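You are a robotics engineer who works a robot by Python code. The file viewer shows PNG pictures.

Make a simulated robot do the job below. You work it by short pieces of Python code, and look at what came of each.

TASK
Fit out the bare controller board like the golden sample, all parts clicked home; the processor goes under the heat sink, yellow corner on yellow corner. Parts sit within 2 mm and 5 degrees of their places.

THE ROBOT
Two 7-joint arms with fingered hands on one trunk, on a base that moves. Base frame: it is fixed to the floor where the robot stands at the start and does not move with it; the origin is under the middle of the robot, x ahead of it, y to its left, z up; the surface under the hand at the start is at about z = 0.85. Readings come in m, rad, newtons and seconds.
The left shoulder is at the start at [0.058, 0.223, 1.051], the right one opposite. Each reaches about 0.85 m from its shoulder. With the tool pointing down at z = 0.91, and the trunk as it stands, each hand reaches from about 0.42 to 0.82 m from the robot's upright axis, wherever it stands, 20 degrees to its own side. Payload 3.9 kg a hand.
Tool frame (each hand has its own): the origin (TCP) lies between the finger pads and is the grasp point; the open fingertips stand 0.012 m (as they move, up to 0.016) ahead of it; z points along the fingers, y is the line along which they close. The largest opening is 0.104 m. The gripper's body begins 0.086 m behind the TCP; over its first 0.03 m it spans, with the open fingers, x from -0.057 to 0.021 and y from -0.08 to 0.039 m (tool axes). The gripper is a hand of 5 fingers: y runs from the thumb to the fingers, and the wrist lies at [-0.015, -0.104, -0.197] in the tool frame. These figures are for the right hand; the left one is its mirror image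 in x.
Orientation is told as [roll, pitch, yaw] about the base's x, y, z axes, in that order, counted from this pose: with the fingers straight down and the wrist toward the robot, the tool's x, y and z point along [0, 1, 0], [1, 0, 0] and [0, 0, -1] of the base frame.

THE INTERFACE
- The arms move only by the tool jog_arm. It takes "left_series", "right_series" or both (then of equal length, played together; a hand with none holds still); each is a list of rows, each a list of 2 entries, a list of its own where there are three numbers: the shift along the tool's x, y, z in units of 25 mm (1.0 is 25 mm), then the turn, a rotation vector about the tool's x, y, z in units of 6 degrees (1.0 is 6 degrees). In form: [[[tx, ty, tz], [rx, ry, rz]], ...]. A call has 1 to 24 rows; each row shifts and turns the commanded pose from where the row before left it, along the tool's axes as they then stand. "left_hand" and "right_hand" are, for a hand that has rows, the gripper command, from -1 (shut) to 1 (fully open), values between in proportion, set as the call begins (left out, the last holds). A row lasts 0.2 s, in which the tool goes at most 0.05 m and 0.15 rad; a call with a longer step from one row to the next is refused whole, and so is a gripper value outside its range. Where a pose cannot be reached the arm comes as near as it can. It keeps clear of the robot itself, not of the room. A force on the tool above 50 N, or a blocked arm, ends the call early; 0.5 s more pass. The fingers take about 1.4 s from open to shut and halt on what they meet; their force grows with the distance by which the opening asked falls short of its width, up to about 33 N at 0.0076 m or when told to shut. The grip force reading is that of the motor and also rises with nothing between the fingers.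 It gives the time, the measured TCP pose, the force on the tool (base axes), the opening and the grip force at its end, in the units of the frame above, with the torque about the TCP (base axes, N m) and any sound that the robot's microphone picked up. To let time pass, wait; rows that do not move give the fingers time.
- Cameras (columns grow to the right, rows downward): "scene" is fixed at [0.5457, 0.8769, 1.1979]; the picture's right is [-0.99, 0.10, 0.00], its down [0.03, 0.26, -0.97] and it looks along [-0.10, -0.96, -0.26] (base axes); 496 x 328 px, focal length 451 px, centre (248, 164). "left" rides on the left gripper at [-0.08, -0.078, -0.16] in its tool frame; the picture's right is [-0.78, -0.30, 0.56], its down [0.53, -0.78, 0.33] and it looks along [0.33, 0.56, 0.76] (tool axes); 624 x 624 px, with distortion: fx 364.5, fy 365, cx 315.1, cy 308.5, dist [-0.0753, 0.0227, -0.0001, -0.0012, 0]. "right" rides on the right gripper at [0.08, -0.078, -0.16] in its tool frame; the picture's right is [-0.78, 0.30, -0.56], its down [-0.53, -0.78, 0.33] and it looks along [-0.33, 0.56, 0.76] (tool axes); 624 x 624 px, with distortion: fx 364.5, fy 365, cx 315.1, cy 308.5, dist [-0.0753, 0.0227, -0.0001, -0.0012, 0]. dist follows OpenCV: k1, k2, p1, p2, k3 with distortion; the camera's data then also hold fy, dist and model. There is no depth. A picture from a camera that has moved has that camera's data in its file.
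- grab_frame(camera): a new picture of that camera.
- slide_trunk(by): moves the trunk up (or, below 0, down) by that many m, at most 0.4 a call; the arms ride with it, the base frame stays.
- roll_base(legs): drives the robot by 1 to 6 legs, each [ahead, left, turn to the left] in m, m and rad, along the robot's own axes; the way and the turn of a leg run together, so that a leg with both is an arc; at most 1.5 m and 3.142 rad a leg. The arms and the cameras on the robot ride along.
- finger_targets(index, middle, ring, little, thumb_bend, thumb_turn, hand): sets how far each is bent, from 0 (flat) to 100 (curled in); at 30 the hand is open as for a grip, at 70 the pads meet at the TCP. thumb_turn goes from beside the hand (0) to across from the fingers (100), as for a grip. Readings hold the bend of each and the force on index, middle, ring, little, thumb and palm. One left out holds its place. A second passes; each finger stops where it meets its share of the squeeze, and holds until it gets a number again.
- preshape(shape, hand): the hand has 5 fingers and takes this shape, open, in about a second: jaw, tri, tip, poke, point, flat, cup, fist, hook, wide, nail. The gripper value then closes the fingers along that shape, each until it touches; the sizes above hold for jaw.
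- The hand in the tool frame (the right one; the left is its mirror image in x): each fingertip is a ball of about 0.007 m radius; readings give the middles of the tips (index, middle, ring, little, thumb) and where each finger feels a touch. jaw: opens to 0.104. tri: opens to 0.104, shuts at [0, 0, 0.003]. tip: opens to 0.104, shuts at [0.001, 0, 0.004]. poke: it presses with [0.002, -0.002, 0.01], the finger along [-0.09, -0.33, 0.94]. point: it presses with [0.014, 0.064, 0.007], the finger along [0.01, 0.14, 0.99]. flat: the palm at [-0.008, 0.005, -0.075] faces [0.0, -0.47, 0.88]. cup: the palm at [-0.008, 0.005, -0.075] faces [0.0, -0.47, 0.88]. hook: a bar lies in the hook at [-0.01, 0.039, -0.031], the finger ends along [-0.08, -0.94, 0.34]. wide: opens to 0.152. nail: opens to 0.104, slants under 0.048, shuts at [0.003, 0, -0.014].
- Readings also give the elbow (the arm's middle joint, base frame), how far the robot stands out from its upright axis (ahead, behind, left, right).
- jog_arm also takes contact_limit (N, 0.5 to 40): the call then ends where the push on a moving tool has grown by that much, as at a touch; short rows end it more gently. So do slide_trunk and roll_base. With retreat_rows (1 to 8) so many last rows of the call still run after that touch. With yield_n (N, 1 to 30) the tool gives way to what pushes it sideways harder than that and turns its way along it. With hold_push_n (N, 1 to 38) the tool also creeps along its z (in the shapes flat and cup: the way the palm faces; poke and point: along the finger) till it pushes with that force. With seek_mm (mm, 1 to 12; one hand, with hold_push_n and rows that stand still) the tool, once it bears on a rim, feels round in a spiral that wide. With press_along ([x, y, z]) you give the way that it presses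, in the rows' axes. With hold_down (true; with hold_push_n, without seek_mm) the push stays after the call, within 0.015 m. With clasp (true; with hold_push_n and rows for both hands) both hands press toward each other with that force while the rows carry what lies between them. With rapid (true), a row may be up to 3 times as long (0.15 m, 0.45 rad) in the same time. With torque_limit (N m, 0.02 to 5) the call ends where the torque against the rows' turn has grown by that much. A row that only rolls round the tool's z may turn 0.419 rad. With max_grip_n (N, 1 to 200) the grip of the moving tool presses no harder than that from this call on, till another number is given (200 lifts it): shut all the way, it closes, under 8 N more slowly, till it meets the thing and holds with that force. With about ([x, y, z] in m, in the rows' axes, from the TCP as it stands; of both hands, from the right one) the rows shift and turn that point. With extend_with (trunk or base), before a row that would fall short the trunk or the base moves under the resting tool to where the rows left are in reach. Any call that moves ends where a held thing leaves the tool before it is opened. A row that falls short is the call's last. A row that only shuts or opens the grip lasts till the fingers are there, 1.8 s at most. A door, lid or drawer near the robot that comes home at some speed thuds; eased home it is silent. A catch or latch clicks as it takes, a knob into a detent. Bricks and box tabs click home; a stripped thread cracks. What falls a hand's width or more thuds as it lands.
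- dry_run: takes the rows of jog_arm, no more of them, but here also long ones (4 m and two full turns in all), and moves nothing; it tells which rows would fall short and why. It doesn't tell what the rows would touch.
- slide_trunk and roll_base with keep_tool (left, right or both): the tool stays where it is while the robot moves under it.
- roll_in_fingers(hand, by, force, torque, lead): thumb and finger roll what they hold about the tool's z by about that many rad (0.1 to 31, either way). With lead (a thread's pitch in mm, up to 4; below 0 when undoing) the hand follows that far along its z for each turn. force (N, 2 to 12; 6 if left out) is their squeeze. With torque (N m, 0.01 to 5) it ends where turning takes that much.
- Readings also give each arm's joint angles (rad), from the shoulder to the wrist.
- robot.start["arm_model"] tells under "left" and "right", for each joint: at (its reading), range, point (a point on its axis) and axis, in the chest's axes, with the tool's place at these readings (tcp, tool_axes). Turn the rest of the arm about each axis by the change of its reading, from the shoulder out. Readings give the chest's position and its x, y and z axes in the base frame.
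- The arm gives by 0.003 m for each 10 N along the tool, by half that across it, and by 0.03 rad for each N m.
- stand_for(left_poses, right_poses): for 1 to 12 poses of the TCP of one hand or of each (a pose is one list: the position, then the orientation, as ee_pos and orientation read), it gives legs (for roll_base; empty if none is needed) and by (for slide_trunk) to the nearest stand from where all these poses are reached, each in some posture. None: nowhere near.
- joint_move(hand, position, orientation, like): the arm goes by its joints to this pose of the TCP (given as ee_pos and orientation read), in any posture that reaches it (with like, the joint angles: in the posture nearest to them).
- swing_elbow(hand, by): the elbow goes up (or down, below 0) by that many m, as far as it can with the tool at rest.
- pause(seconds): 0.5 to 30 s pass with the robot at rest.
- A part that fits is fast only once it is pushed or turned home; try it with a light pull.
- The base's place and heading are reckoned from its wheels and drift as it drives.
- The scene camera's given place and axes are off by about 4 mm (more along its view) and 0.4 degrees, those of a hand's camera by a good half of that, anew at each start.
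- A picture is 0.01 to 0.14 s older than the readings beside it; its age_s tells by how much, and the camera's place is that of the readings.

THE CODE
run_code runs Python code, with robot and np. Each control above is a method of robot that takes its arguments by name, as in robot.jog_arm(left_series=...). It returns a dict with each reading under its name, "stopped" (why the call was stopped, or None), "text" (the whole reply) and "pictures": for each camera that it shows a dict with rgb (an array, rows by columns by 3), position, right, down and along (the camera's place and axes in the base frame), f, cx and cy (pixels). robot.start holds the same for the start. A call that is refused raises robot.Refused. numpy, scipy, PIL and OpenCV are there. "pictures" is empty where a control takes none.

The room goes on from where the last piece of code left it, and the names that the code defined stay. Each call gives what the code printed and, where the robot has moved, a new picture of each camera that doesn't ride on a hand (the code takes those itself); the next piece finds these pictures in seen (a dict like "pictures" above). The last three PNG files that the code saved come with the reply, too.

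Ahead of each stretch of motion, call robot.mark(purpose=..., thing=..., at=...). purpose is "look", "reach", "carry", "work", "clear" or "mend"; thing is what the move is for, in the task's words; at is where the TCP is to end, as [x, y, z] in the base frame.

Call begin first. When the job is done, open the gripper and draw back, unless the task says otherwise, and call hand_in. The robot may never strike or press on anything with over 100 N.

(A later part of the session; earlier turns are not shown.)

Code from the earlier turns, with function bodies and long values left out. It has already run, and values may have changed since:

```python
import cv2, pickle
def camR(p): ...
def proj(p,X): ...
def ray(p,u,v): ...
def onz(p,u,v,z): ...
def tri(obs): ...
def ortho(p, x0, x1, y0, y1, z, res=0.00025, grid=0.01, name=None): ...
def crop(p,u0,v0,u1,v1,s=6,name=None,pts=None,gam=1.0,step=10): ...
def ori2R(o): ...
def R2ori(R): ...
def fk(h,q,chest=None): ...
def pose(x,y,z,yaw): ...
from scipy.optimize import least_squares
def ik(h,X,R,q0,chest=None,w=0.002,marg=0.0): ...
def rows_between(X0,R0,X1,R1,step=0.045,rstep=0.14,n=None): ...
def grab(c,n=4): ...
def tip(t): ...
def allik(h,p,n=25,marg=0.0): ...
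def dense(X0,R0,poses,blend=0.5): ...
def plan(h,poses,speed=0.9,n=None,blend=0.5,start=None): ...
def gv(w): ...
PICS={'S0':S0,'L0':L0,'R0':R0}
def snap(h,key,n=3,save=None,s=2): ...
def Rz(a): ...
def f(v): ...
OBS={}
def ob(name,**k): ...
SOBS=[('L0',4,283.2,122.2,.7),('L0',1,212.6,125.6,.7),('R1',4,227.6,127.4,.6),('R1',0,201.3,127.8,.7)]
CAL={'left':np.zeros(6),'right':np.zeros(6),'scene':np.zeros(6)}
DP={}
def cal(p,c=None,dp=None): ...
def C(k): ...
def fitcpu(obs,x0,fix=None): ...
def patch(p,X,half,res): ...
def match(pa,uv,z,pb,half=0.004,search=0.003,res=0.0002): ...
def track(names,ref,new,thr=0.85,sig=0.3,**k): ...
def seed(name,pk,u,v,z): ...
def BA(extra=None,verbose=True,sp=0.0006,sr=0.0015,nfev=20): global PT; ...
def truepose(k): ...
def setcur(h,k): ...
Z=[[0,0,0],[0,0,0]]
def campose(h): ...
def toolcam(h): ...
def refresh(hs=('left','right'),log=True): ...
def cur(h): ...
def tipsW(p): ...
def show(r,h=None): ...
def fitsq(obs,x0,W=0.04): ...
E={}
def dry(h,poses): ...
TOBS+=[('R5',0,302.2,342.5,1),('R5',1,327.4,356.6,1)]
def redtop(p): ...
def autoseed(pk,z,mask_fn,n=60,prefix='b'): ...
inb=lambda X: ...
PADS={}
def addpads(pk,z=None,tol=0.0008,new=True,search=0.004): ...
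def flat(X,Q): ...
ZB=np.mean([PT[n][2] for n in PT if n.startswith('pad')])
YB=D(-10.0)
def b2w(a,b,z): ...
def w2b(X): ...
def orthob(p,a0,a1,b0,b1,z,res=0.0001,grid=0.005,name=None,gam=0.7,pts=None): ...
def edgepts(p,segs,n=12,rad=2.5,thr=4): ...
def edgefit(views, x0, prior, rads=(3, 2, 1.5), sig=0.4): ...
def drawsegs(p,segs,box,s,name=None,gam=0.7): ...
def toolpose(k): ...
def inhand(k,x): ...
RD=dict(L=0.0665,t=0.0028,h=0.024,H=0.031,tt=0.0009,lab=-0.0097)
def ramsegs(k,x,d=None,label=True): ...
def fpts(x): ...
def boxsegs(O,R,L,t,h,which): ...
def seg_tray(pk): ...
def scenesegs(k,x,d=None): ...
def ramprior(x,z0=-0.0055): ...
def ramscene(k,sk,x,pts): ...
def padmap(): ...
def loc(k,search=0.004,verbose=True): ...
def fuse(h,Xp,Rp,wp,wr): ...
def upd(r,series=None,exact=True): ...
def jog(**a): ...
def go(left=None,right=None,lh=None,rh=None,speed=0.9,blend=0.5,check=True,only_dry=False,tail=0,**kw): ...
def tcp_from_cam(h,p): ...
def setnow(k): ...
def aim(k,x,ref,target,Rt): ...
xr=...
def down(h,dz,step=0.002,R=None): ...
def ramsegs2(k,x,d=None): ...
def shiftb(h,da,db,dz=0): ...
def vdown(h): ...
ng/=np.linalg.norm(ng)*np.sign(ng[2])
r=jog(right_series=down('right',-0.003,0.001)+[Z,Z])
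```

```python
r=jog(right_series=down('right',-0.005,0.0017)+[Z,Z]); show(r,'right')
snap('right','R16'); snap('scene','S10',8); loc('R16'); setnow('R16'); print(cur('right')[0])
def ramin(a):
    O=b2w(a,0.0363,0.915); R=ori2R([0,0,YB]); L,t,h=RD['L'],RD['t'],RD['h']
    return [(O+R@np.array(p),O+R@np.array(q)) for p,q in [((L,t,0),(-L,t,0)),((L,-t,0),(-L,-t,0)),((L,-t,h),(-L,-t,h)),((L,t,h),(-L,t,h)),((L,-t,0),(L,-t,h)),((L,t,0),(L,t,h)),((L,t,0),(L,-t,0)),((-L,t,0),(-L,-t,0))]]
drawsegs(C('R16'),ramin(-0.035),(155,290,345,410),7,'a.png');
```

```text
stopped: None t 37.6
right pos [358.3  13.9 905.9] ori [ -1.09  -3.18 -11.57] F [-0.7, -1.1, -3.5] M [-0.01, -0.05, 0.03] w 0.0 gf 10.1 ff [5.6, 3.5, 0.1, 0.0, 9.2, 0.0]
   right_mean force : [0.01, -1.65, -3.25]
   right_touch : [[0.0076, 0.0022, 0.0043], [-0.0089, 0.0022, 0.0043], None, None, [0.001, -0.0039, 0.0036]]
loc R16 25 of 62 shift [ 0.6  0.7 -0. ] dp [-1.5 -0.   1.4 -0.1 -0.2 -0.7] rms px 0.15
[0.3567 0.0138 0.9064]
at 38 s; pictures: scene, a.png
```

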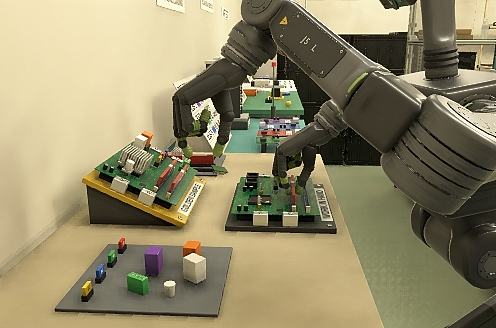

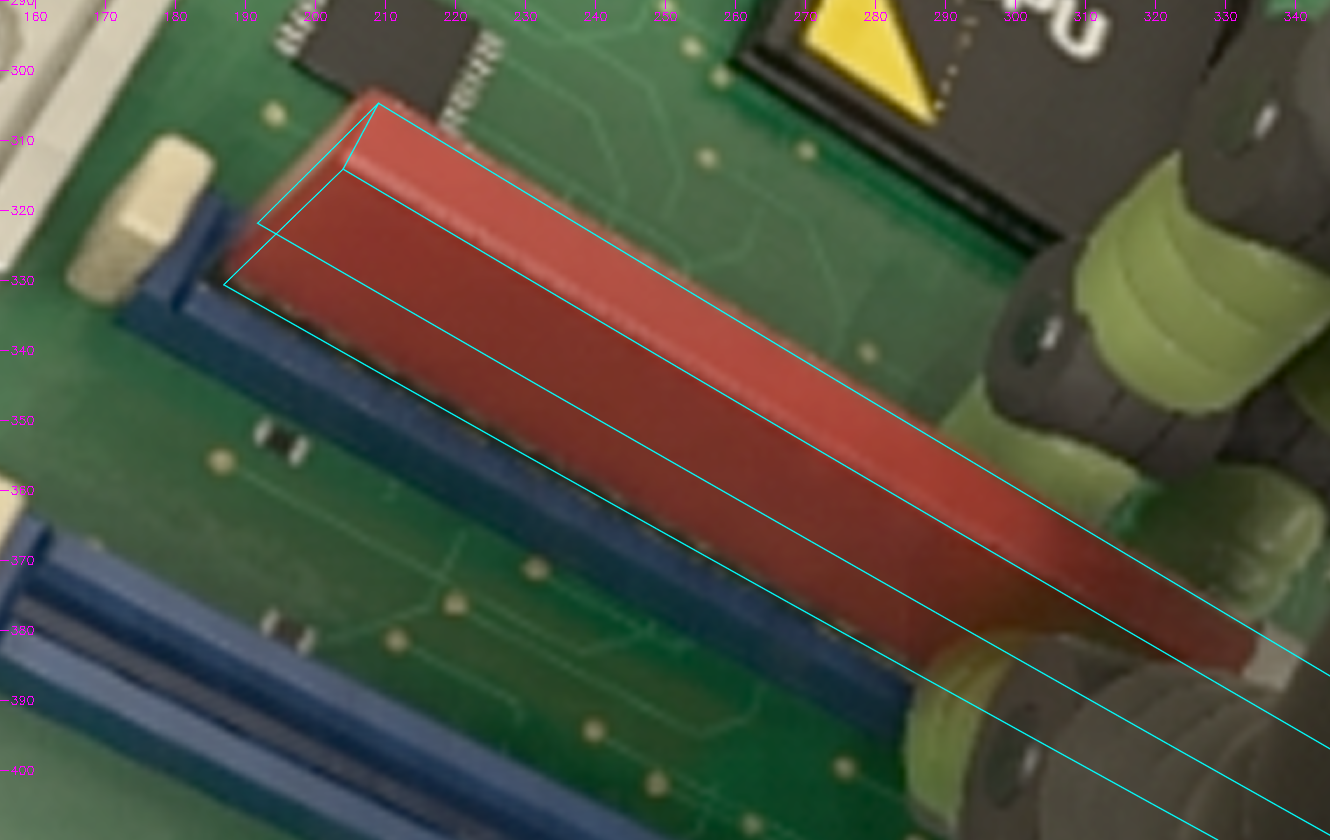

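```python
xs_,sd_,rms=edgefit([(C('R16'),lambda x:ramsegs2('R16',x))],xr+np.array([-0.001,0.0005,-0.003,0,0,0]),lambda x:np.r_[(np.array([w2b(inhand('R16',x)[0]+inhand('R16',x)[1]@np.array([s*RD['L'],0,0]))[2] for s in(1,-1)])-0.9155)/0.0005,x[3:6]/0.1],sig=0.8)
O,R=inhand('R16',xs_); print(np.round(xs_[:3]*1000,1),np.rad2deg(xs_[3:]),[np.round(w2b(O+R@np.array([sx*RD['L'],0,RD['H']]))*1000,1) for sx in(1,-1)])
c1,c4=C('R1'),C('R4')
for n,a,b in [('r2far',(212.7,191.5),(232.9,208.4)),('r2near',(106.3,329.4),(236.4,366.9))]: E[n],e=tri([(c1,*a),(c4,*b)])
m2=(E['r2far']+E['r2near'])/2; print(m2)
robot.mark(purpose='clear',thing='memory module',at=[0.36,0.01,0.96])
r=jog(right_series=down('right',0.001,0.001)+[Z],right_hand=gv(0.022))
robot.mark(purpose='reach',thing='second memory module',at=[m2[0],m2[1],0.885])
X=cur('right')[0]
r=go(right=[pose(X[0],X[1],0.95,-11.5),pose(0.42,-0.10,0.975,-35),pose(m2[0]-0.01,m2[1]+0.01,0.95,-97),pose(m2[0],m2[1],0.92,-100.2),pose(m2[0],m2[1],0.90,-100.2)],speed=0.85,blend=0.4)
p=snap('right','R17',save='a.png')
```

```text
[-0.2  0.8 -9.4] [ 2.769   1.0125 -1.2293] [array([-34.6, 104.5, 884.2]), array([-35.4, -28.3, 884.5])]
[ 0.5731 -0.3635  0.8876]
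stopped: None t 43.0
right pos [ 573.4 -361.9  900.4] ori [ -0.13   0.05 -99.91] F [0.1, 0.1, -0.3] M [0.01, 0.01, -0.01] w 0.0189 gf 0.1 ff [0.1, 0.0, 0.1, 0.0, 0.0, 0.0]
at 43 s; pictures: scene, a.png
```

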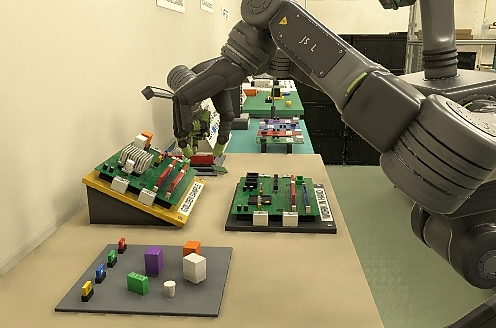

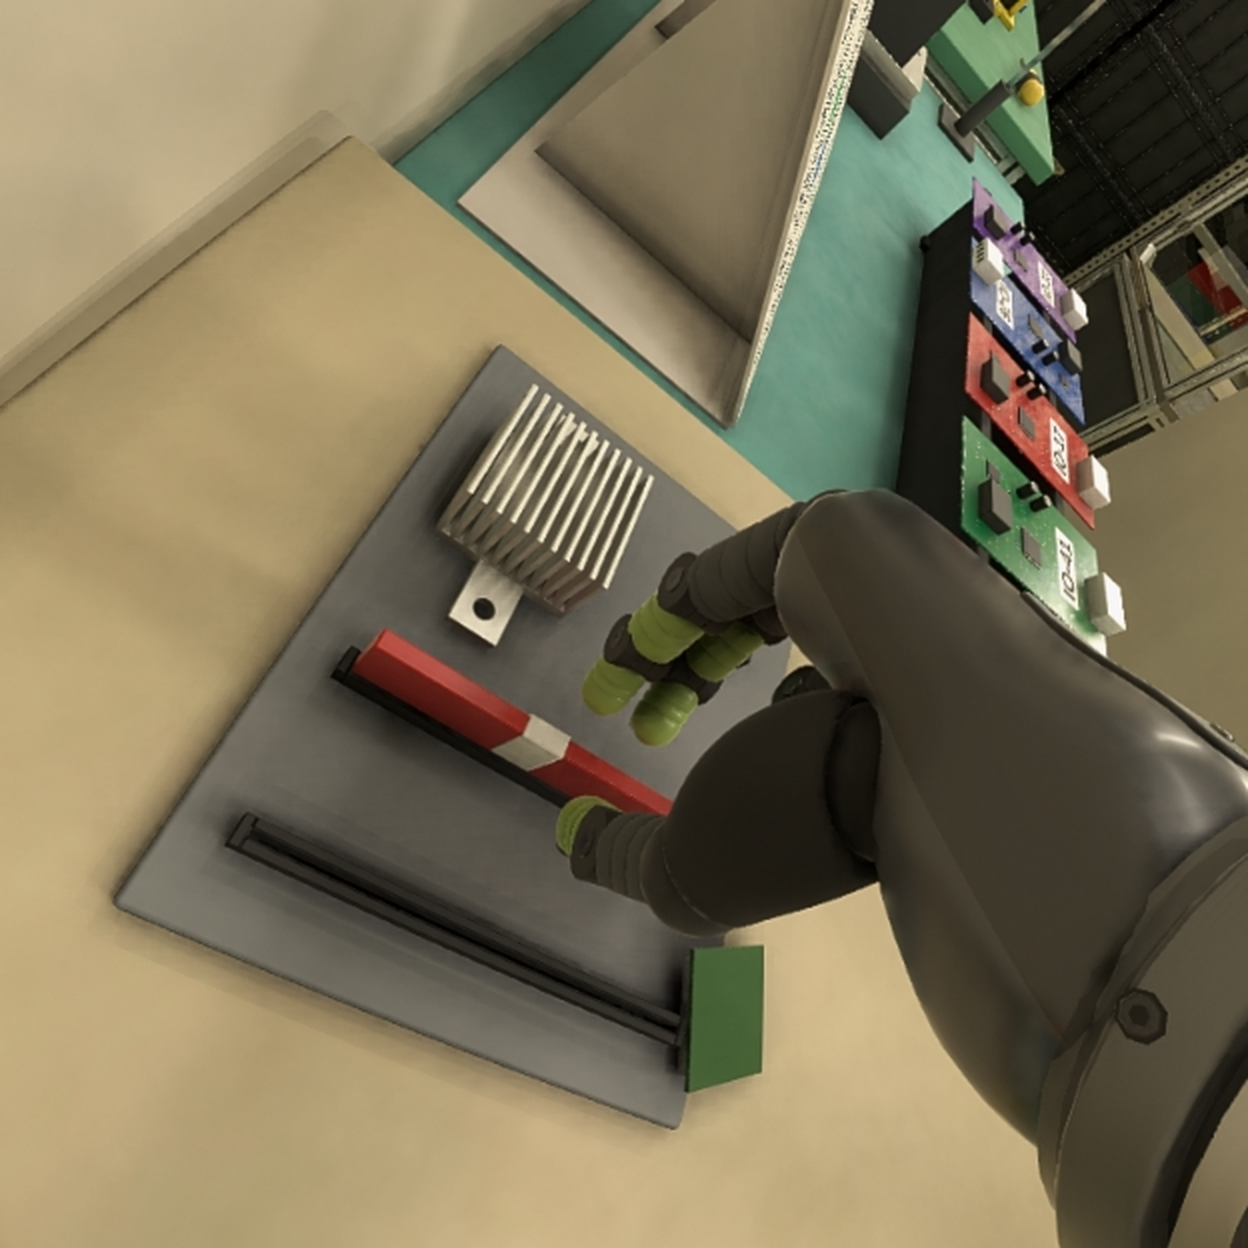

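```python
def locpts(k,ref,names,**kw):
    DP[k]=np.zeros(6); kw.setdefault('thr',0.75); track(names,ref,k,**kw)
    ns=[n for n in names if k in OBS[n] and n in PT]; XP=np.array([PT[n] for n in ns]); uv=np.array([OBS[n][k][:2] for n in ns])
    f=lambda d:np.r_[((proj(cal(PICS[k],dp=d),XP)-uv)/0.4).ravel(),d/np.array([.0008]*3+[.001]*3)]
    s=least_squares(f,np.zeros(6),x_scale=0.001,loss='soft_l1'); DP[k]=s.x
    print('loc',k,len(ns),'dp',np.round(s.x*1000,1),'rms px',round(0.4*np.sqrt(np.mean(s.fun[:-6]**2)),2))
locpts('R17','R5',['rt_hole','rt_tab1','rt_tab2','rt_fin1','rt_fin2','rt_fin3','rt_tray','rt_tray2'],half=0.003,search=0.004); setnow('R17'); print(cur('right')[0])
print(onz(C('R17'),193.0,318.6,0.8876),E['r2far'])
r=go(right=[pose(m2[0],m2[1],0.8845,-100.2)],speed=0.2)
r=jog(right_series=[Z]*5,right_hand=-1,max_grip_n=10); show(r,'right'); print(r['right_fingertips'])
p=snap('right','R18'); crop(p,160,280,385,420,6,'a.png',gam=.7);
```

```text
loc R17 8 dp [-0.9  0.4  0.1  0.2  0.2 -0.2] rms px 0.29
[ 0.5734 -0.3619  0.9007]
[ 0.6372 -0.3754  0.8876] [ 0.6382 -0.3751  0.887 ]
stopped: None t 43.8
right pos [ 572.9 -363.7  884.3] ori [  -0.05    0.   -100.28] F [-0.1, 0.4, 0.1] M [-0.03, 0.01, 0.0] w 0.0189 gf 0.0 ff [0.0, 0.0, 0.0, 0.0, 0.0, 0.0]
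stopped: None t 45.7
right pos [ 572.8 -363.8  884.2] ori [  -0.1     0.01 -100.33] F [0.0, -0.4, -0.4] M [0.0, 0.0, -0.03] w 0.0025 gf 9.8 ff [5.5, 3.6, 0.0, 0.1, 9.1, 0.0]
   right_mean force : [0.11, -0.19, 0.05]
   right_touch : [[0.0084, 0.0021, 0.0042], [-0.0087, 0.0031, 0.0035], None, None, [-0.0004, -0.0024, 0.0032]]
[[0.0097, 0.007, 0.0042], [-0.0092, 0.0084, 0.0046], [-0.0241, -0.0066, -0.0634], [-0.0358, -0.0081, -0.069], [0.0, -0.0087, 0.0031]]
at 46 s; pictures: scene, a.png
```

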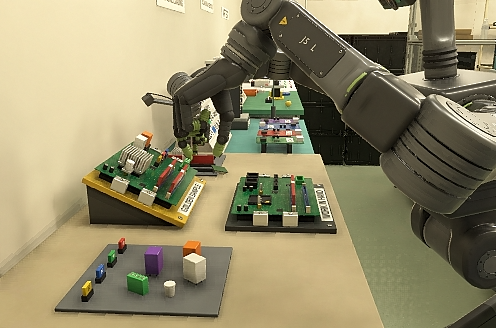

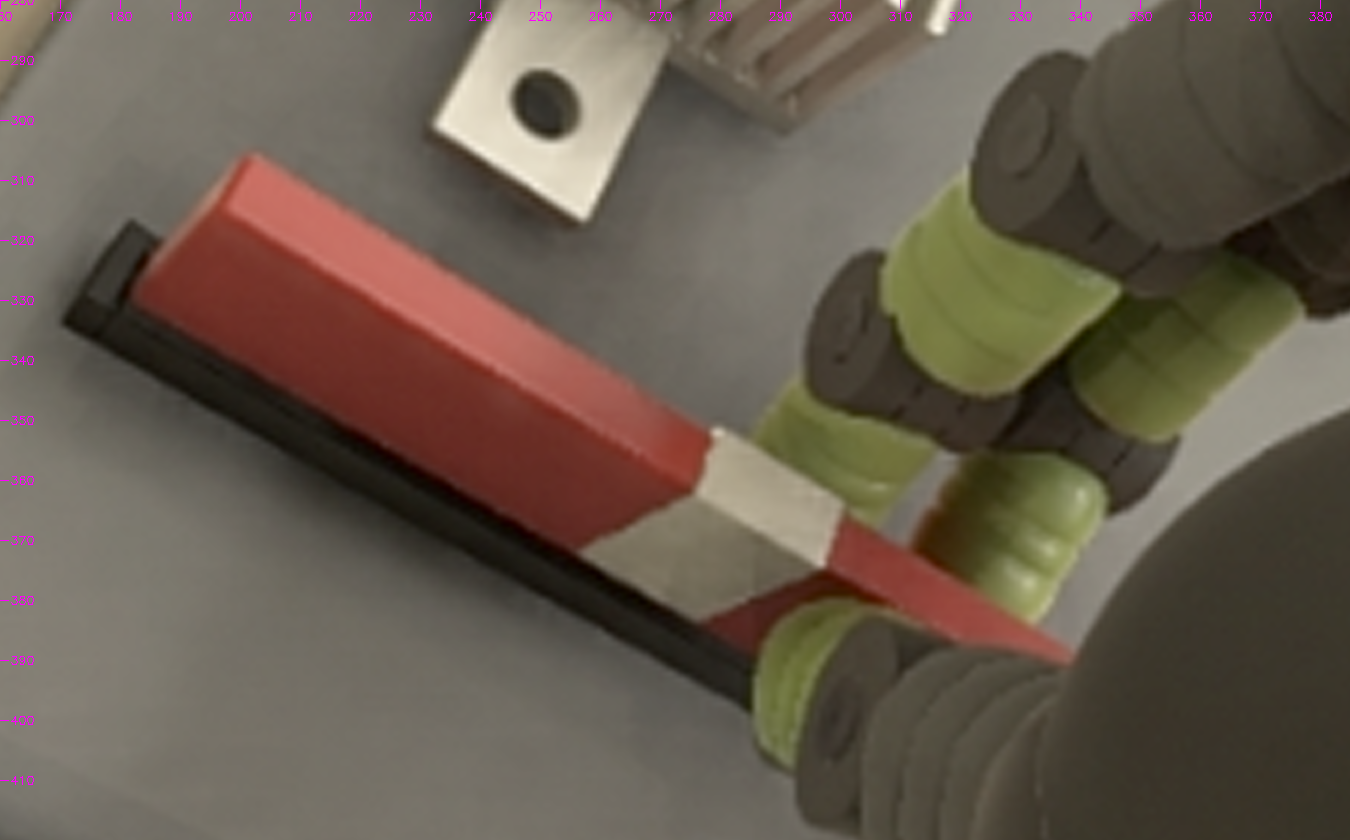

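```python
tB=b2w(-0.062,0.0363,0)
robot.mark(purpose='carry',thing='second memory module',at=[tB[0],tB[1],0.909])
X=cur('right')[0]
r=go(right=[pose(X[0],X[1],0.90,-100.3)],speed=0.15)
r=go(right=[pose(X[0],X[1],0.95,-100.3),pose(0.50,-0.25,0.985,-125),pose(0.36,-0.04,0.985,-180),pose(tB[0],tB[1],0.965,-190),pose(tB[0],tB[1],0.93,-190)],speed=0.75,blend=0.4)
print(r['right_fingertips'],r['right_joint angles'],r['right_elbow'])
p=snap('right','R19',save='a.png'); snap('scene','S11',8); loc('R19'); setnow('R19')
crop(C('S11'),280,155,325,215,18,'b.png',gam=.7,step=5);
```

```text
stopped: None t 46.9
right pos [ 573.1 -363.7  900.1] ori [   0.12    0.05 -100.35] F [-0.5, -0.2, -0.3] M [0.02, -0.01, -0.03] w 0.0025 gf 10.1 ff [5.1, 4.4, 0.0, 0.0, 9.4, 0.0]
   right_touch : [[0.0092, 0.0018, 0.0037], [-0.0084, 0.0027, 0.0033], None, None, [0.0005, -0.0048, 0.0032]]
stopped: None t 51.6
right pos [331.   13.4 930.2] ori [ -0.05  -0.21 170.12] F [0.5, 1.0, -0.7] M [0.02, -0.02, 0.05] w 0.0029 gf 10.1 ff [5.0, 3.8, 0.1, 0.0, 8.9, 0.0]
   right_touch : [[0.0085, 0.0021, 0.0037], [-0.0099, 0.0021, 0.0029], None, None, [-0.0003, -0.0043, 0.0025]]
[[0.0077, 0.0072, 0.0035], [-0.0083, 0.0076, 0.0025], [-0.0249, -0.0048, -0.0663], [-0.0368, -0.0056, -0.0715], [0.0, -0.0087, 0.0031]] [2.365, 0.155, -2.063, 1.684, -0.298, 1.356, 1.225] [0.3312, -0.255, 1.2279]
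loc R19 18 of 175 shift [-1.9 -1.8  0. ] dp [ 1.8  1.   1.   0.8 -0.6  1.1] rms px 0.34
at 52 s; pictures: scene, a.png, b.png
```

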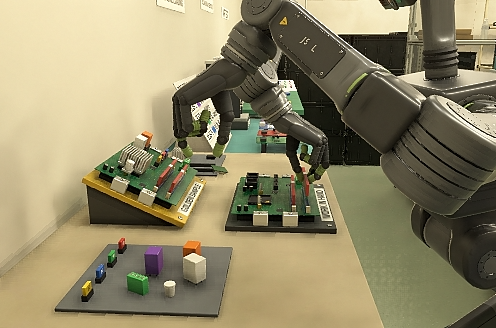

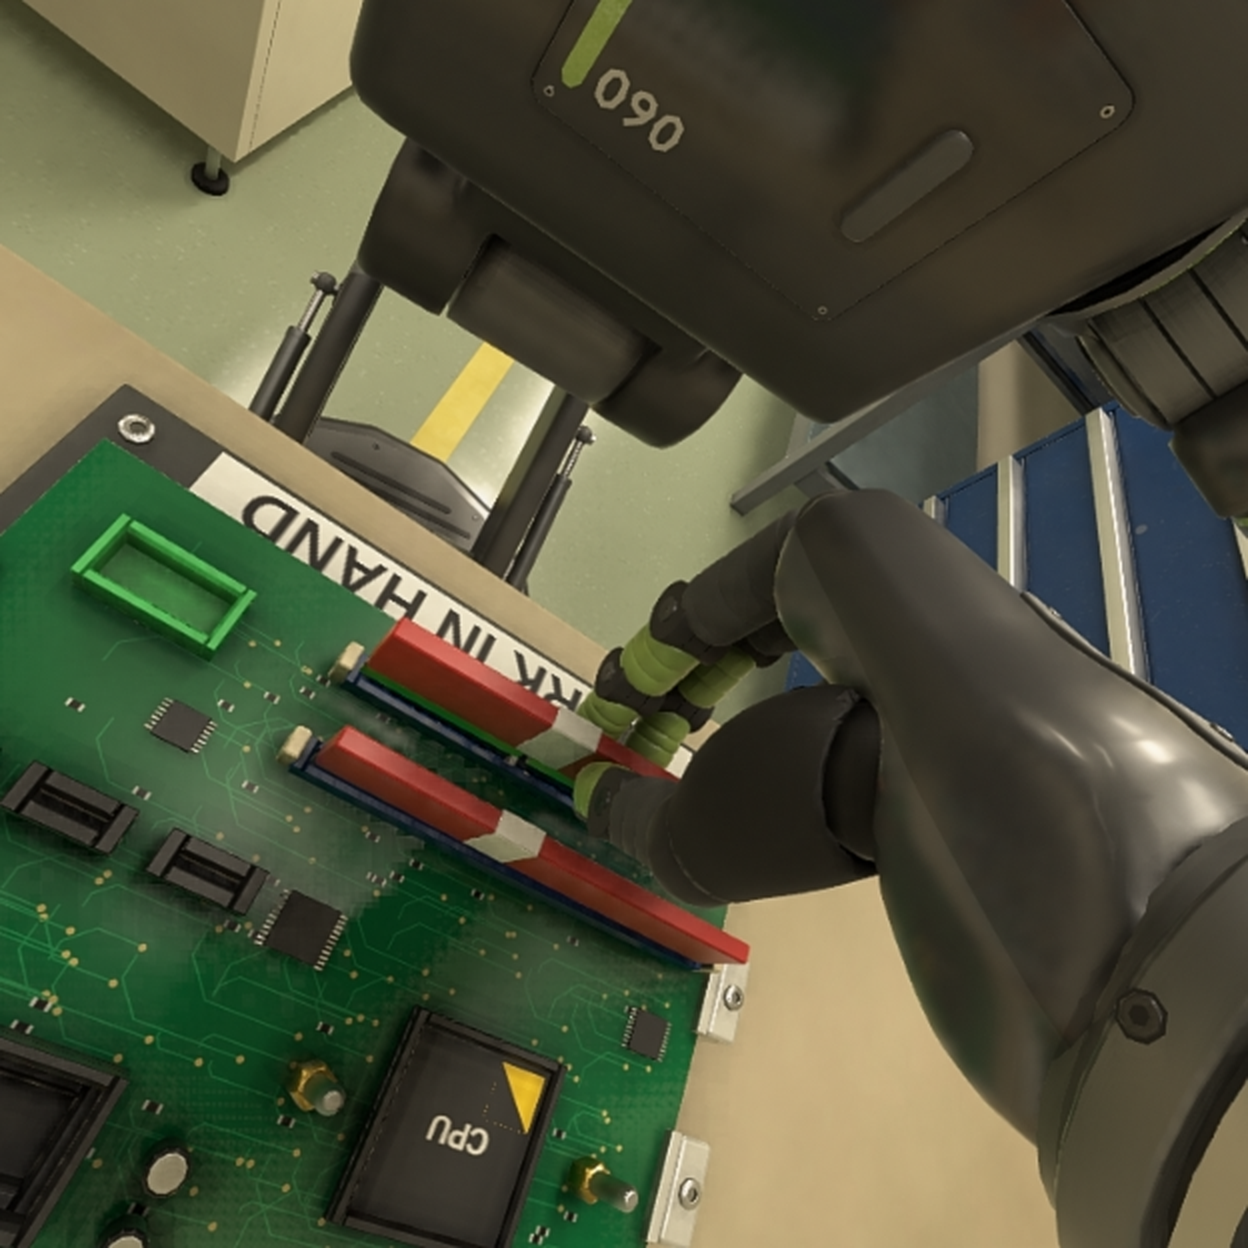

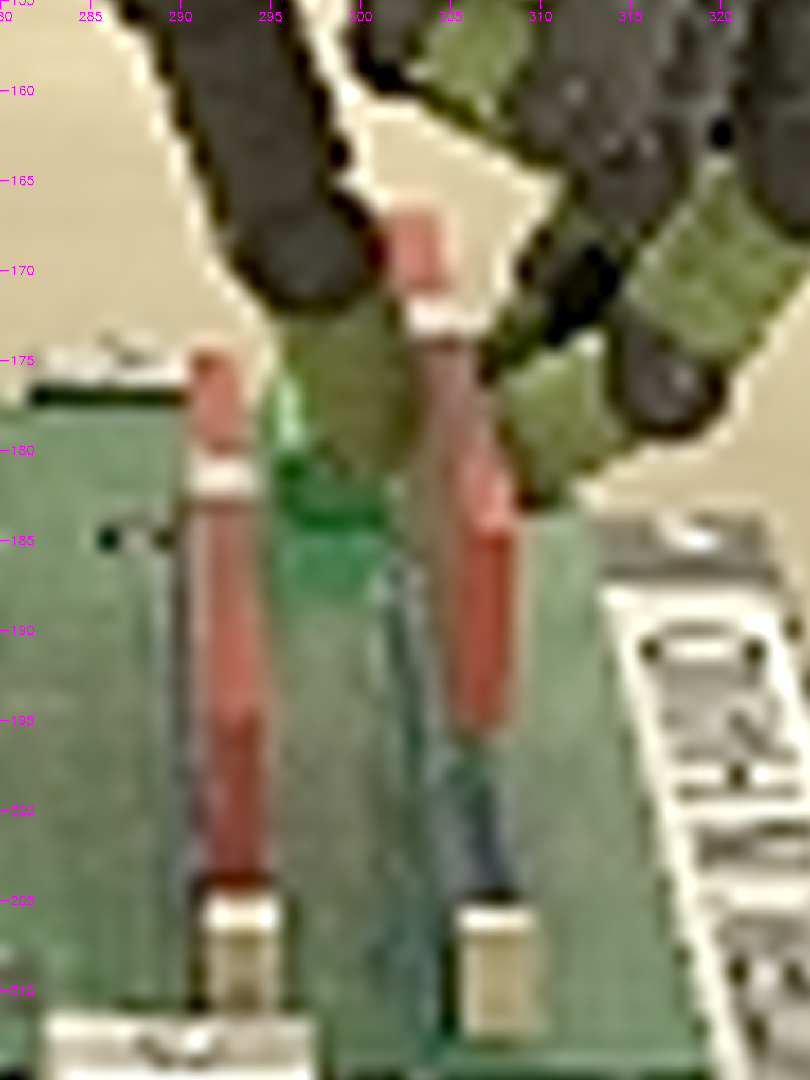

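```python
R19=PICS['R19']
crop(R19,130,295,345,425,6.5,'a.png',gam=.7,step=10)
crop(R19,130,495,360,624,6,'b.png',gam=.6,step=10)
crop(R19,0,245,180,490,5.5,'c.png',gam=.6,step=10);
```

```text
at 52 s; pictures: a.png, b.png, c.png
```

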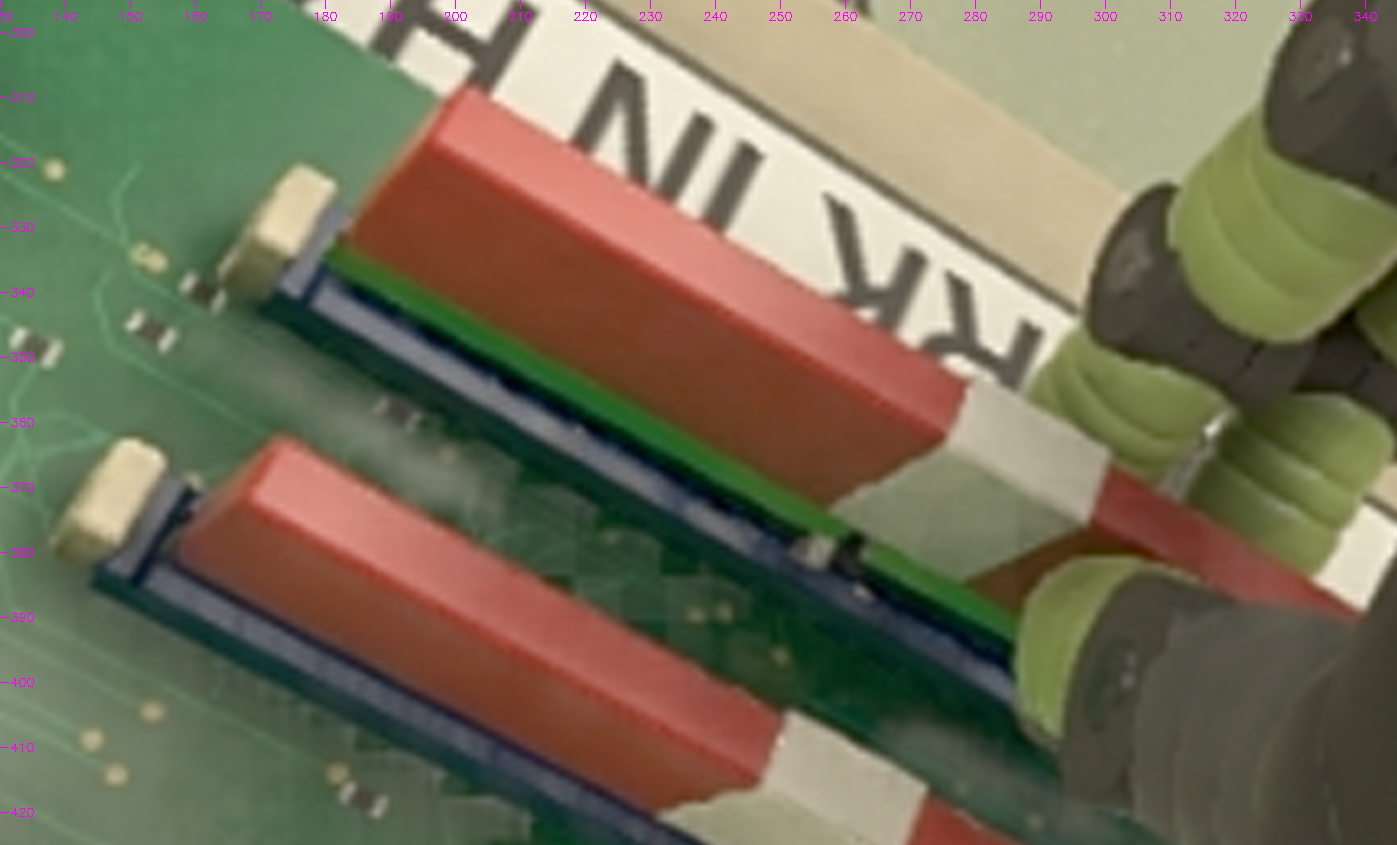

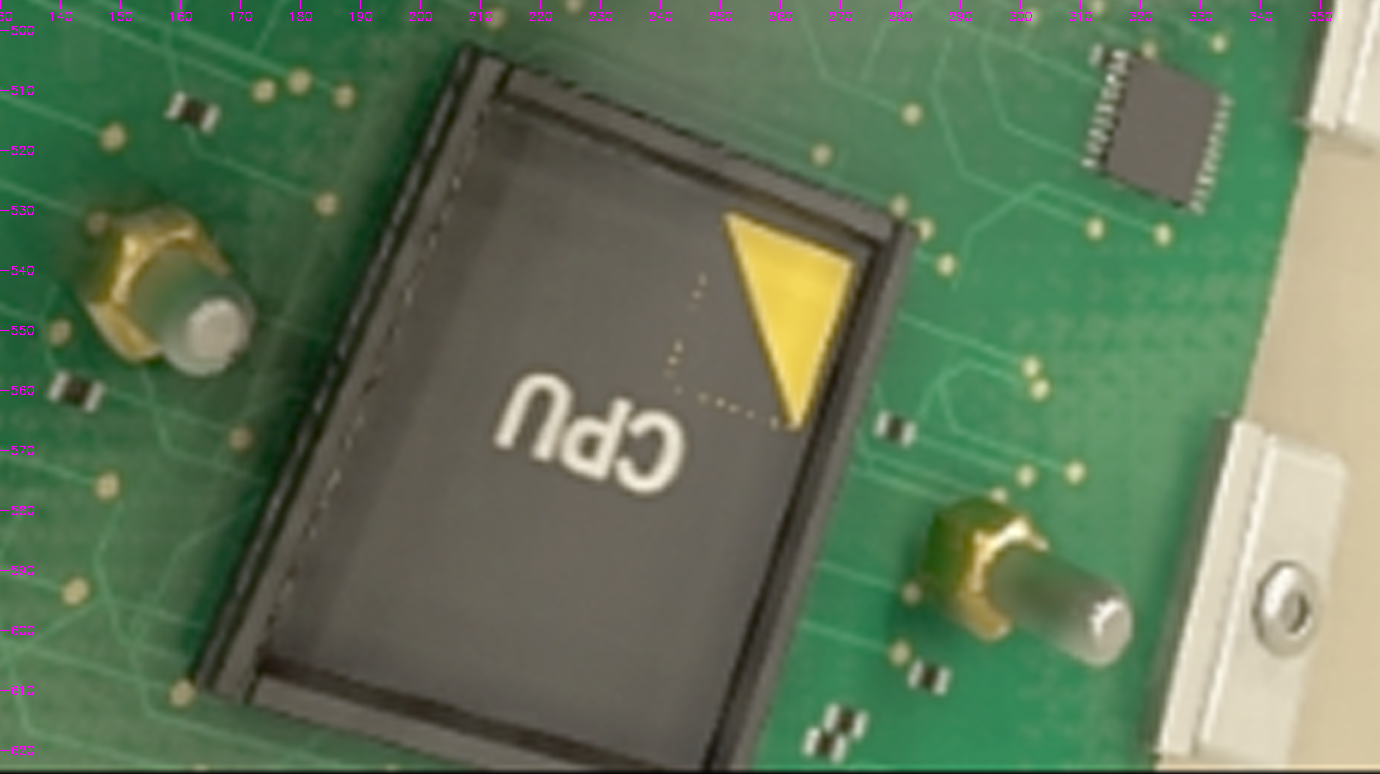

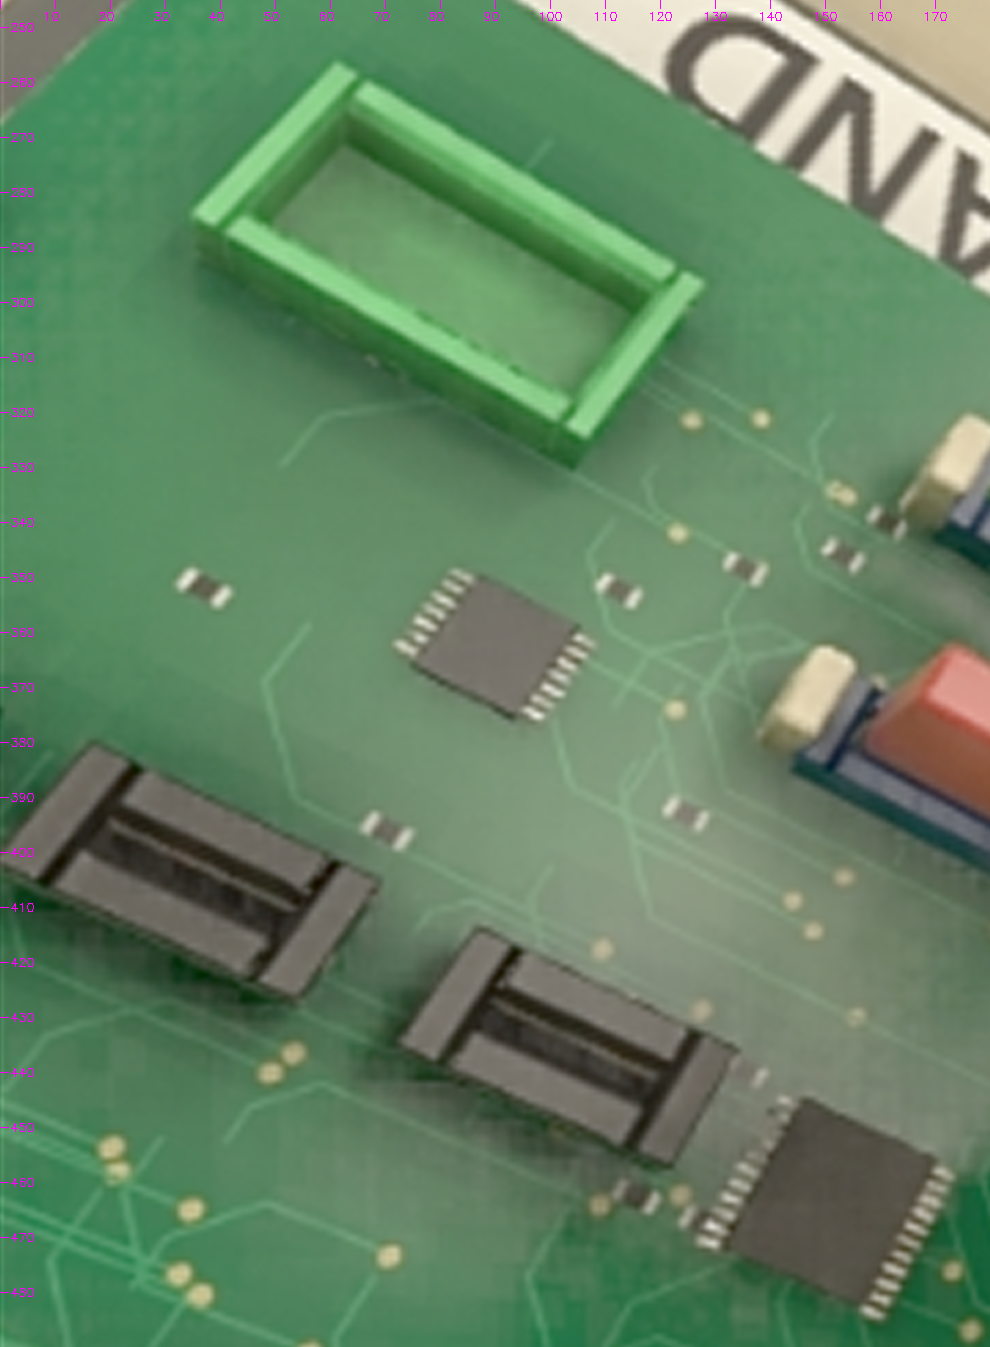

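```python
def autoseed(pk,z,mask_fn):
    p=C(pk); rgb=p['rgb'].astype(np.float32)
    R_=rgb[...,0]; dog=cv2.GaussianBlur(R_,(0,0),1.0)-cv2.GaussianBlur(R_,(0,0),2.5)
    mx=cv2.dilate(dog,np.ones((5,5))); ys,xs=np.nonzero((dog==mx)&(dog>7))
    out=[]
    for y,x in zip(ys,xs):
        if not(8<x<616 and 8<y<616): continue
        c=rgb[y,x]
        if c[0]<c[2]*1.2 or c[0]<0.8*c[1]: continue
        ring=np.array([rgb[y+int(round(4.5*np.sin(a))),x+int(round(4.5*np.cos(a)))] for a in np.arange(8)*np.pi/4])
        if not np.all((ring[:,1]>ring[:,0]*1.06)&(ring[:,1]>ring[:,2]*1.08)): continue
        dx=0.5*(dog[y,x-1]-dog[y,x+1])/(dog[y,x-1]-2*dog[y,x]+dog[y,x+1]); dy=0.5*(dog[y-1,x]-dog[y+1,x])/(dog[y-1,x]-2*dog[y,x]+dog[y+1,x])
        X=onz(p,x+dx,y+dy,z)
        if mask_fn(X): out.append((x+dx,y+dy,X))
    return out
inb=lambda X:abs(w2b(X)[0])<0.085 and abs(w2b(X)[1]+0.002)<0.12
def BA(extra=None,sp=0.0008,sr=0.001,nfev=15,skip=()):
    global PT
    O_={n:{k:o for k,o in d.items() if k not in skip} for n,d in OBS.items()}
    names=[n for n in O_ if len(O_[n])>=2]; pk=sorted({k for n in names for k in O_[n] if PICS[k]['cam']!='scene'}|{t[0] for t in TOBS})
    X0=np.array([PT[n] if n in PT else (onz(C(list(O_[n])[0]),*list(O_[n].values())[0][:2],ZB) if n.startswith('pad') else tri([(C(k),o[0],o[1]) for k,o in O_[n].items()])[0]) for n in names])
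    cams=['left','right','scene']; nb=19+6*len(pk); isp=np.array([n.startswith('pad') for n in names])
    by={}
    for i,n in enumerate(names):
        for k,o in O_[n].items(): by.setdefault(k,[]).append((i,)+o)
    by={k:np.array(v) for k,v in by.items()}
    def f(v):
        cs={c:v[6*i:6*i+6] for i,c in enumerate(cams)}; dps={k:v[19+6*i:25+6*i] for i,k in enumerate(pk)}; X=v[nb:].reshape(-1,3)
        Q={k:cal(PICS[k],cs[PICS[k]['cam']],dps.get(k)) for k in set(by)|set(pk)|{'S0'}}
        res=[];ids=[]
        for k,a in by.items(): res.append(((proj(Q[k],X[a[:,0].astype(int)])-a[:,1:3])/a[:,3:4]).ravel()); ids.append(np.repeat(a[:,0].astype(int),2))
        res.append((X[isp,2]-v[18])/0.0001); ids.append(np.nonzero(isp)[0])
        for c in cams: res.append(cs[c]/((1.7 if c=='scene' else 1)*np.array([.0015,.0015,.003,.004,.004,.004])))
        for k in pk: res.append(dps[k]/np.array([sp]*3+[sr]*3))
        for k,i,u,w,s in TOBS: res.append((proj(cal(PICS[k],cs[PICS[k]['cam']]),TW[k][i])-[u,w])/(s*1.3))
        for k,i,u,w,s in SOBS: res.append((proj(Q['S0'],TW[k][i])-[u,w])/s)
        f.ids=np.concatenate(ids)
        return np.concatenate(res)
    TW={k:tipsW(PICS[k]) for k in {t[0] for t in TOBS+SOBS}}
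    def jac(v):
        f0=f(v); J=np.zeros((len(f0),len(v))); ids=f.ids
        for i in range(nb): w=v.copy(); w[i]+=1e-6; J[:,i]=(f(w)-f0)/1e-6
        for c in range(3):
            w=v.copy(); w[nb+c::3]+=1e-6; d=(f(w)-f0)/1e-6; J[np.arange(len(ids)),nb+3*ids+c]=d[:len(ids)]
        return J
    v0=np.r_[np.concatenate([CAL[c] for c in cams]),ZB,np.concatenate([DP.get(k,np.zeros(6)) for k in pk]),X0.ravel()]
    s=least_squares(f,v0,jac=jac,x_scale=0.001,loss='soft_l1',f_scale=2,max_nfev=nfev)
    sd=np.sqrt(np.diag(np.linalg.inv(s.jac.T@s.jac)))
    for i,c in enumerate(cams): CAL[c]=s.x[6*i:6*i+6].copy(); print(c,np.round(CAL[c]*1000,1),'+-',np.round(sd[6*i:6*i+6]*1000,1))
    for i,k in enumerate(pk): DP[k]=s.x[19+6*i:25+6*i].copy()
    PT=dict(zip(names,s.x[nb:].reshape(-1,3))); globals()['ZB']=s.x[18]
    print('rms',np.sqrt(np.mean(s.fun**2)),'ZB',s.x[18],sd[18],len(names))
    for n in names:
        e={k:np.round(proj(C(k),PT[n])-o[:2],1) for k,o in O_[n].items()}
        b={k:x for k,x in e.items() if np.abs(x).max()>1.2}
        if b: print('  big',n,b)
    return dict(zip(names,sd[nb:].reshape(-1,3)))
for n in PADS: OBS[n].pop('R19',None)
loc('R19'); print(addpads('R19',search=0.001),addpads('R16',search=0.001),addpads('R11',search=0.001))
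ob('w_stL',R19=(314.6,598.8,.5)); ob('w_stR',R19=(166.3,549.3),S0=(260.5,183)); ob('w_cs1',R19=(345.3,596.3,.5),R10=(210.8,248.3,.6)); ob('w_cs2',R19=(367.3,498.6,.6)); ob('w_s2',R19=(68,214,.6)); ob('latBr',R19=(175.6,327,.5)); ob('w_c4',R19=(83,586.5,.6),S0=(250.6,186))
for n in ['w_c1','w_c2']: OBS[n].pop('R10',None)
ob('cpuY1',R19=(250.5,530.1),L0=(599.3,405.8),R10=(279.4,329.1)); ob('cpuY2',R19=(262.7,567),L0=(570.2,393.2),R10=(273.3,302.2)); ob('cpuY0',R19=(272.4,538.5),L0=(579,411.6),R10=(264,316.3))
import time; t0=time.time(); sd=BA(); print(time.time()-t0)
print({k:np.round(d[:3]*1000,1) for k,d in DP.items()})
for n in PT:
    if n[:2] in('w_','la','en') or n[:4]=='cpuY': print(n,np.round(w2b(PT[n])*1000,1),np.round(sd[n]*1000,1))
PM=padmap()
```

```text
loc R19 12 of 74 shift [-1.9 -1.8  0. ] dp [ 1.8  0.9  1.2  0.5 -0.4  0.1] rms px 0.35
(12, 74, array([0.1, 0.1, 0. ])) (21, 26, array([0.2, 0.1, 0. ])) (23, 29, array([0.2, 0. , 0. ]))
left [-0.8  1.1 -4.3  1.4 -0.3  1.2] +- [0.6 0.6 0.9 2.  2.3 1.6]
right [-0.4 -1.6  0.6  0.1  0.2  2.8] +- [0.4 0.4 0.6 1.3 1.4 1.1]
scene [ 3.9  0.2  1.2  4.3 -4.9 -2.5] +- [1.6 1.5 2.  1.6 1.6 2.3]
rms 0.5253029262096561 ZB 0.880869044873072 0.0005874766621970583 103
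  big rt_r2a {'R5': array([-0.2,  1.6])}
7.913599014282227
{'L0': array([ 0.4, -0.5,  0.7]), 'R0': array([ 0.4, -0.5, -0.6]), 'R1': array([-0.6, -0.2,  0.7]), 'R2': array([-0.4, -0. , -0.7]), 'L1': array([-0.7,  0.1, -0.5]), 'R3': array([ 0.4,  0.6, -0.1]), 'R4': array([ 0. , -1.2,  0.4]), 'R5': array([ 0.6,  0.3, -0.3]), 'R10': array([ 1. , -0.2, -0.5]), 'R11': array([-1.3,  0.5, -0. ]), 'R12': array([ 0.3,  1.1, -1.2]), 'R13': array([ 0.9, -0.2,  0.6]), 'R14': array([-0.8, -0.9,  0.2]), 'R15': array([-0.8,  0.7, -0.7]), 'R16': array([-0.8, -0.4,  1. ]), 'R17': array([-0.6,  0.2,  0. ]), 'R19': array([1.5, 0.9, 0.8])}
w_s1 [-102.5  120.7  861.8] [0.5 0.5 1. ]
w_c1 [ 70.6 104.9 892. ] [0.5 0.5 1. ]
w_c2 [ 57.3 104.9 892.3] [0.5 0.5 1. ]
w_c3 [ 68.9 -12.9 891.9] [0.6 0.6 1. ]
w_stL [ 32.5  89.7 906.2] [0.4 0.4 0.7]
w_cs1 [ 28.6 125.9 886.3] [0.5 0.4 0.7]
latBl [-61.7 109.3 894.6] [0.4 0.4 0.9]
endBl [-61.7 104.4 888.4] [0.4 0.4 1. ]
latBr [-61.7 -36.2 895. ] [0.4 0.4 0.7]
w_s2 [-102.4 -124.4  862.5] [0.5 0.6 0.8]
w_cs2 [-27.8 126.  886. ] [0.5 0.4 0.8]
w_cs4 [ -27.7 -127.9  887.1] [0.5 0.7 1. ]
w_stR [ 32.5   7.8 906. ] [0.4 0.5 1. ]
w_c4 [ 55.  -13.6 891.9] [0.4 0.5 1. ]
cpuY1 [ 13.5  53.5 883.8] [0.4 0.4 0.7]
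cpuY2 [ 27.9  67.9 884.1] [0.4 0.4 0.7]
cpuY0 [ 13.5  68.  884.1] [0.4 0.4 0.7]
at 52 s; pictures: none, as the robot has not moved
```

```python
setnow('R19')
def ramsegsB(k,x):
    O,R=inhand(k,x); L,t,h,H,tt=[RD[n] for n in('L','t','h','H','tt')]
    S=[((L-.002,t,0),(0.024,t,0)),((L-.002,-t,0),(0.024,-t,0)),((L-.002,-t,h),(0.024,-t,h)),((L-.003,-tt,H),(0.024,-tt,H)),((L,-t,0.002),(L,-t,h-0.001)),((L,t*.7,0),(L,-t*.7,0)),((0.006,t,0),(-0.014,t,0)),((0.006,-t,0),(-0.008,-t,0))]
    return [(O+R@np.array(a),O+R@np.array(b)) for a,b in S]
sp=[((-0.0664,0,0),(307.2,184.3)),((-0.0664,0,0.023),(306.8,195.8)),((0.0664,0,0),(302.9,166.5))]
x2,sd_,rms=edgefit([(C('R19'),lambda x:ramsegsB('R19',x))],[0,0.0005,-0.0035,0.04,0,-0.02],lambda x:np.r_[ramprior(x,-0.0035),ramscene('R19','S11',x,sp)],sig=0.8)
print(np.round(x2[:3]*1000,1),np.rad2deg(x2[3:]),rms,ramscene('R19','S11',x2,sp)*0.3)
O,R=inhand('R19',x2)
for sx in(1,-1): print(np.round(w2b(O+R@np.array([sx*RD['L'],0,RD['H']]))*1000,1))
print('notch',np.round(w2b(onz(C('R19'),261.0,379.0,(O+R@np.array([0.015,0,0.029]))[2]))*1000,1),'key',np.round(w2b(onz(C('R19'),255.6,379.6,0.8875))*1000,1))
print('seated A end',[np.round(w2b(onz(C('R19'),u_,v_,0.9155))*1000,1) for u_,v_ in[(170.6,366),(373.6,476)]])
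drawsegs(C('R19'),ramsegsB('R19',x2),(155,295,345,410),7,'a.png');
```

```text
[-0.2  0.4 -3.2] [ 2.6287 -0.8427 -0.6111] 0.5419876818947423 [ 0.2983 -0.0341 -0.1984 -0.0352  0.1523 -0.069 ]
[-57.4 -33.3 901. ]
[-59.1  99.5 903. ]
notch [-56.9  17.6 904.3] key [-61.6  20.5 887.5]
seated A end [array([-35.5, -30.1, 915.5]), array([-34.4, 102.3, 915.5])]
at 52 s; pictures: a.png
```

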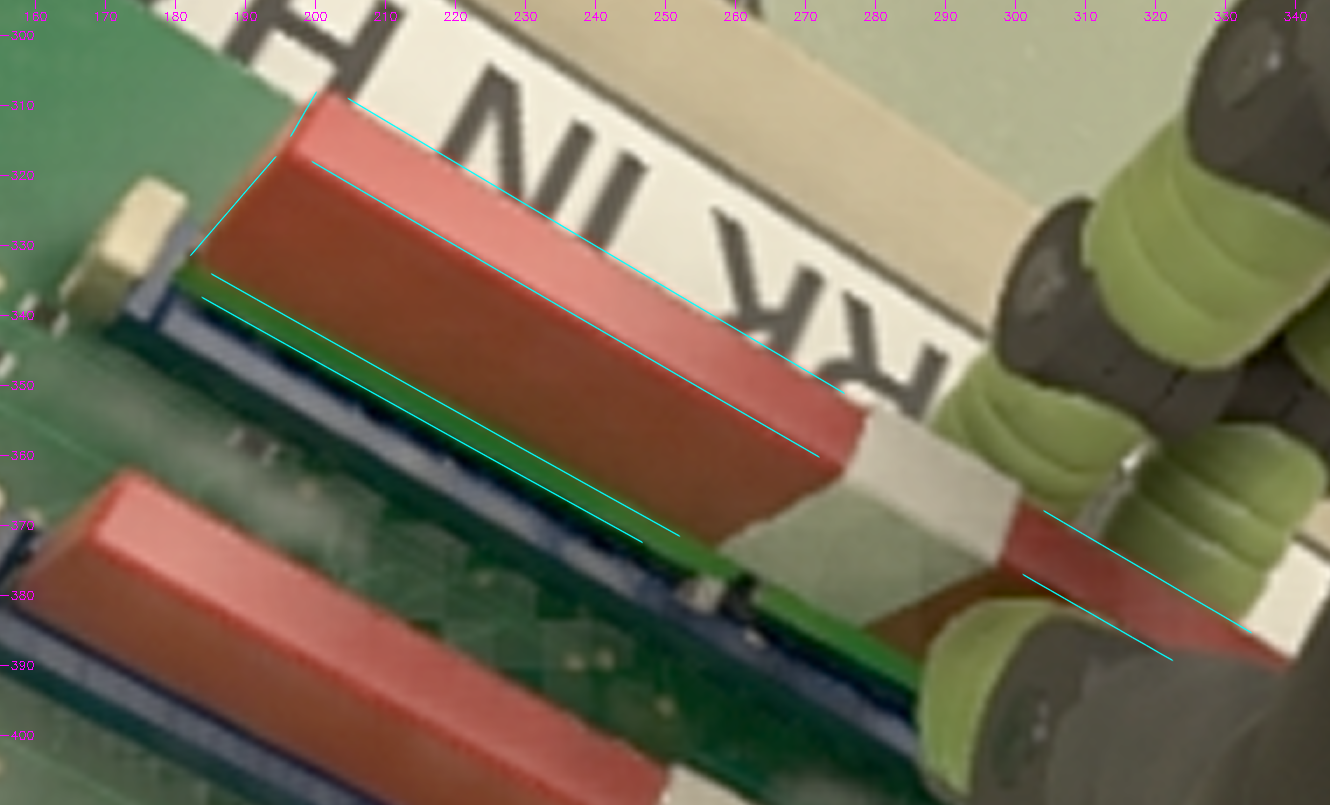

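```python
RT=ori2R([0,0,YB+np.pi])
tg=aim('R19',x2,[0,0,RD['H']],b2w(-0.0617,0.0363,0.8884+0.002),RT); print(np.round(tg[:3],4),np.rad2deg(tg[3:]))
mid=list(tg); mid[2]+=0.005
robot.mark(purpose='work',thing='second memory module',at=[tg[0],tg[1],0.911])
rows=plan('right',[mid,tg],n=4,blend=0.02)+down('right',0.012,0.002,ori2R(tg[3:]))
r=jog(right_series=rows,contact_limit=4); show(r,'right')
snap('right','R20'); snap('scene','S12',8); loc('R20'); setnow('R20')
O,R=inhand('R20',x2)
for sx in(1,-1): print(np.round(w2b(O+R@np.array([sx*RD['L'],0,RD['H']]))*1000,1))
drawsegs(C('R20'),ramsegsB('R20',x2),(155,295,345,410),7,'a.png');
crop(C('S12'),280,155,325,215,18,'b.png',gam=.7,step=5);
```

```text
[0.3307 0.0162 0.9186] [  0.8573  -2.624  169.3692]
stopped: stopped in row 8 (right hand): the force on the tool changed by as much as was asked; the commanded pose now lies on the row's line, as far along as the tool got t 53.7
right pos [330.7  20.2 916.5] ori [  0.89  -2.43 169.15] F [0.0, 0.1, 0.8] M [0.01, 0.0, 0.0] w 0.0029 gf 10.6 ff [5.2, 4.3, 0.0, 0.0, 9.8, 0.1]
   right_touch : [[0.0065, 0.0013, 0.0039], [-0.0093, 0.0023, 0.0032], None, None, [0.0001, -0.004, 0.0032]]
   stopped in row 8 (right hand) : the force on the tool changed by as much as was asked; the commanded pose now lies on the row's line, as far along as the tool got
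loc R20 61 of 66 shift [0.5 1.3 0. ] dp [-0.5 -1.1 -0.  -0.7  0.2 -0.9] rms px 0.18
[-62.3 -27.9 887.6]
[-61.7 104.9 887.5]
at 54 s; pictures: scene, a.png, b.png
```

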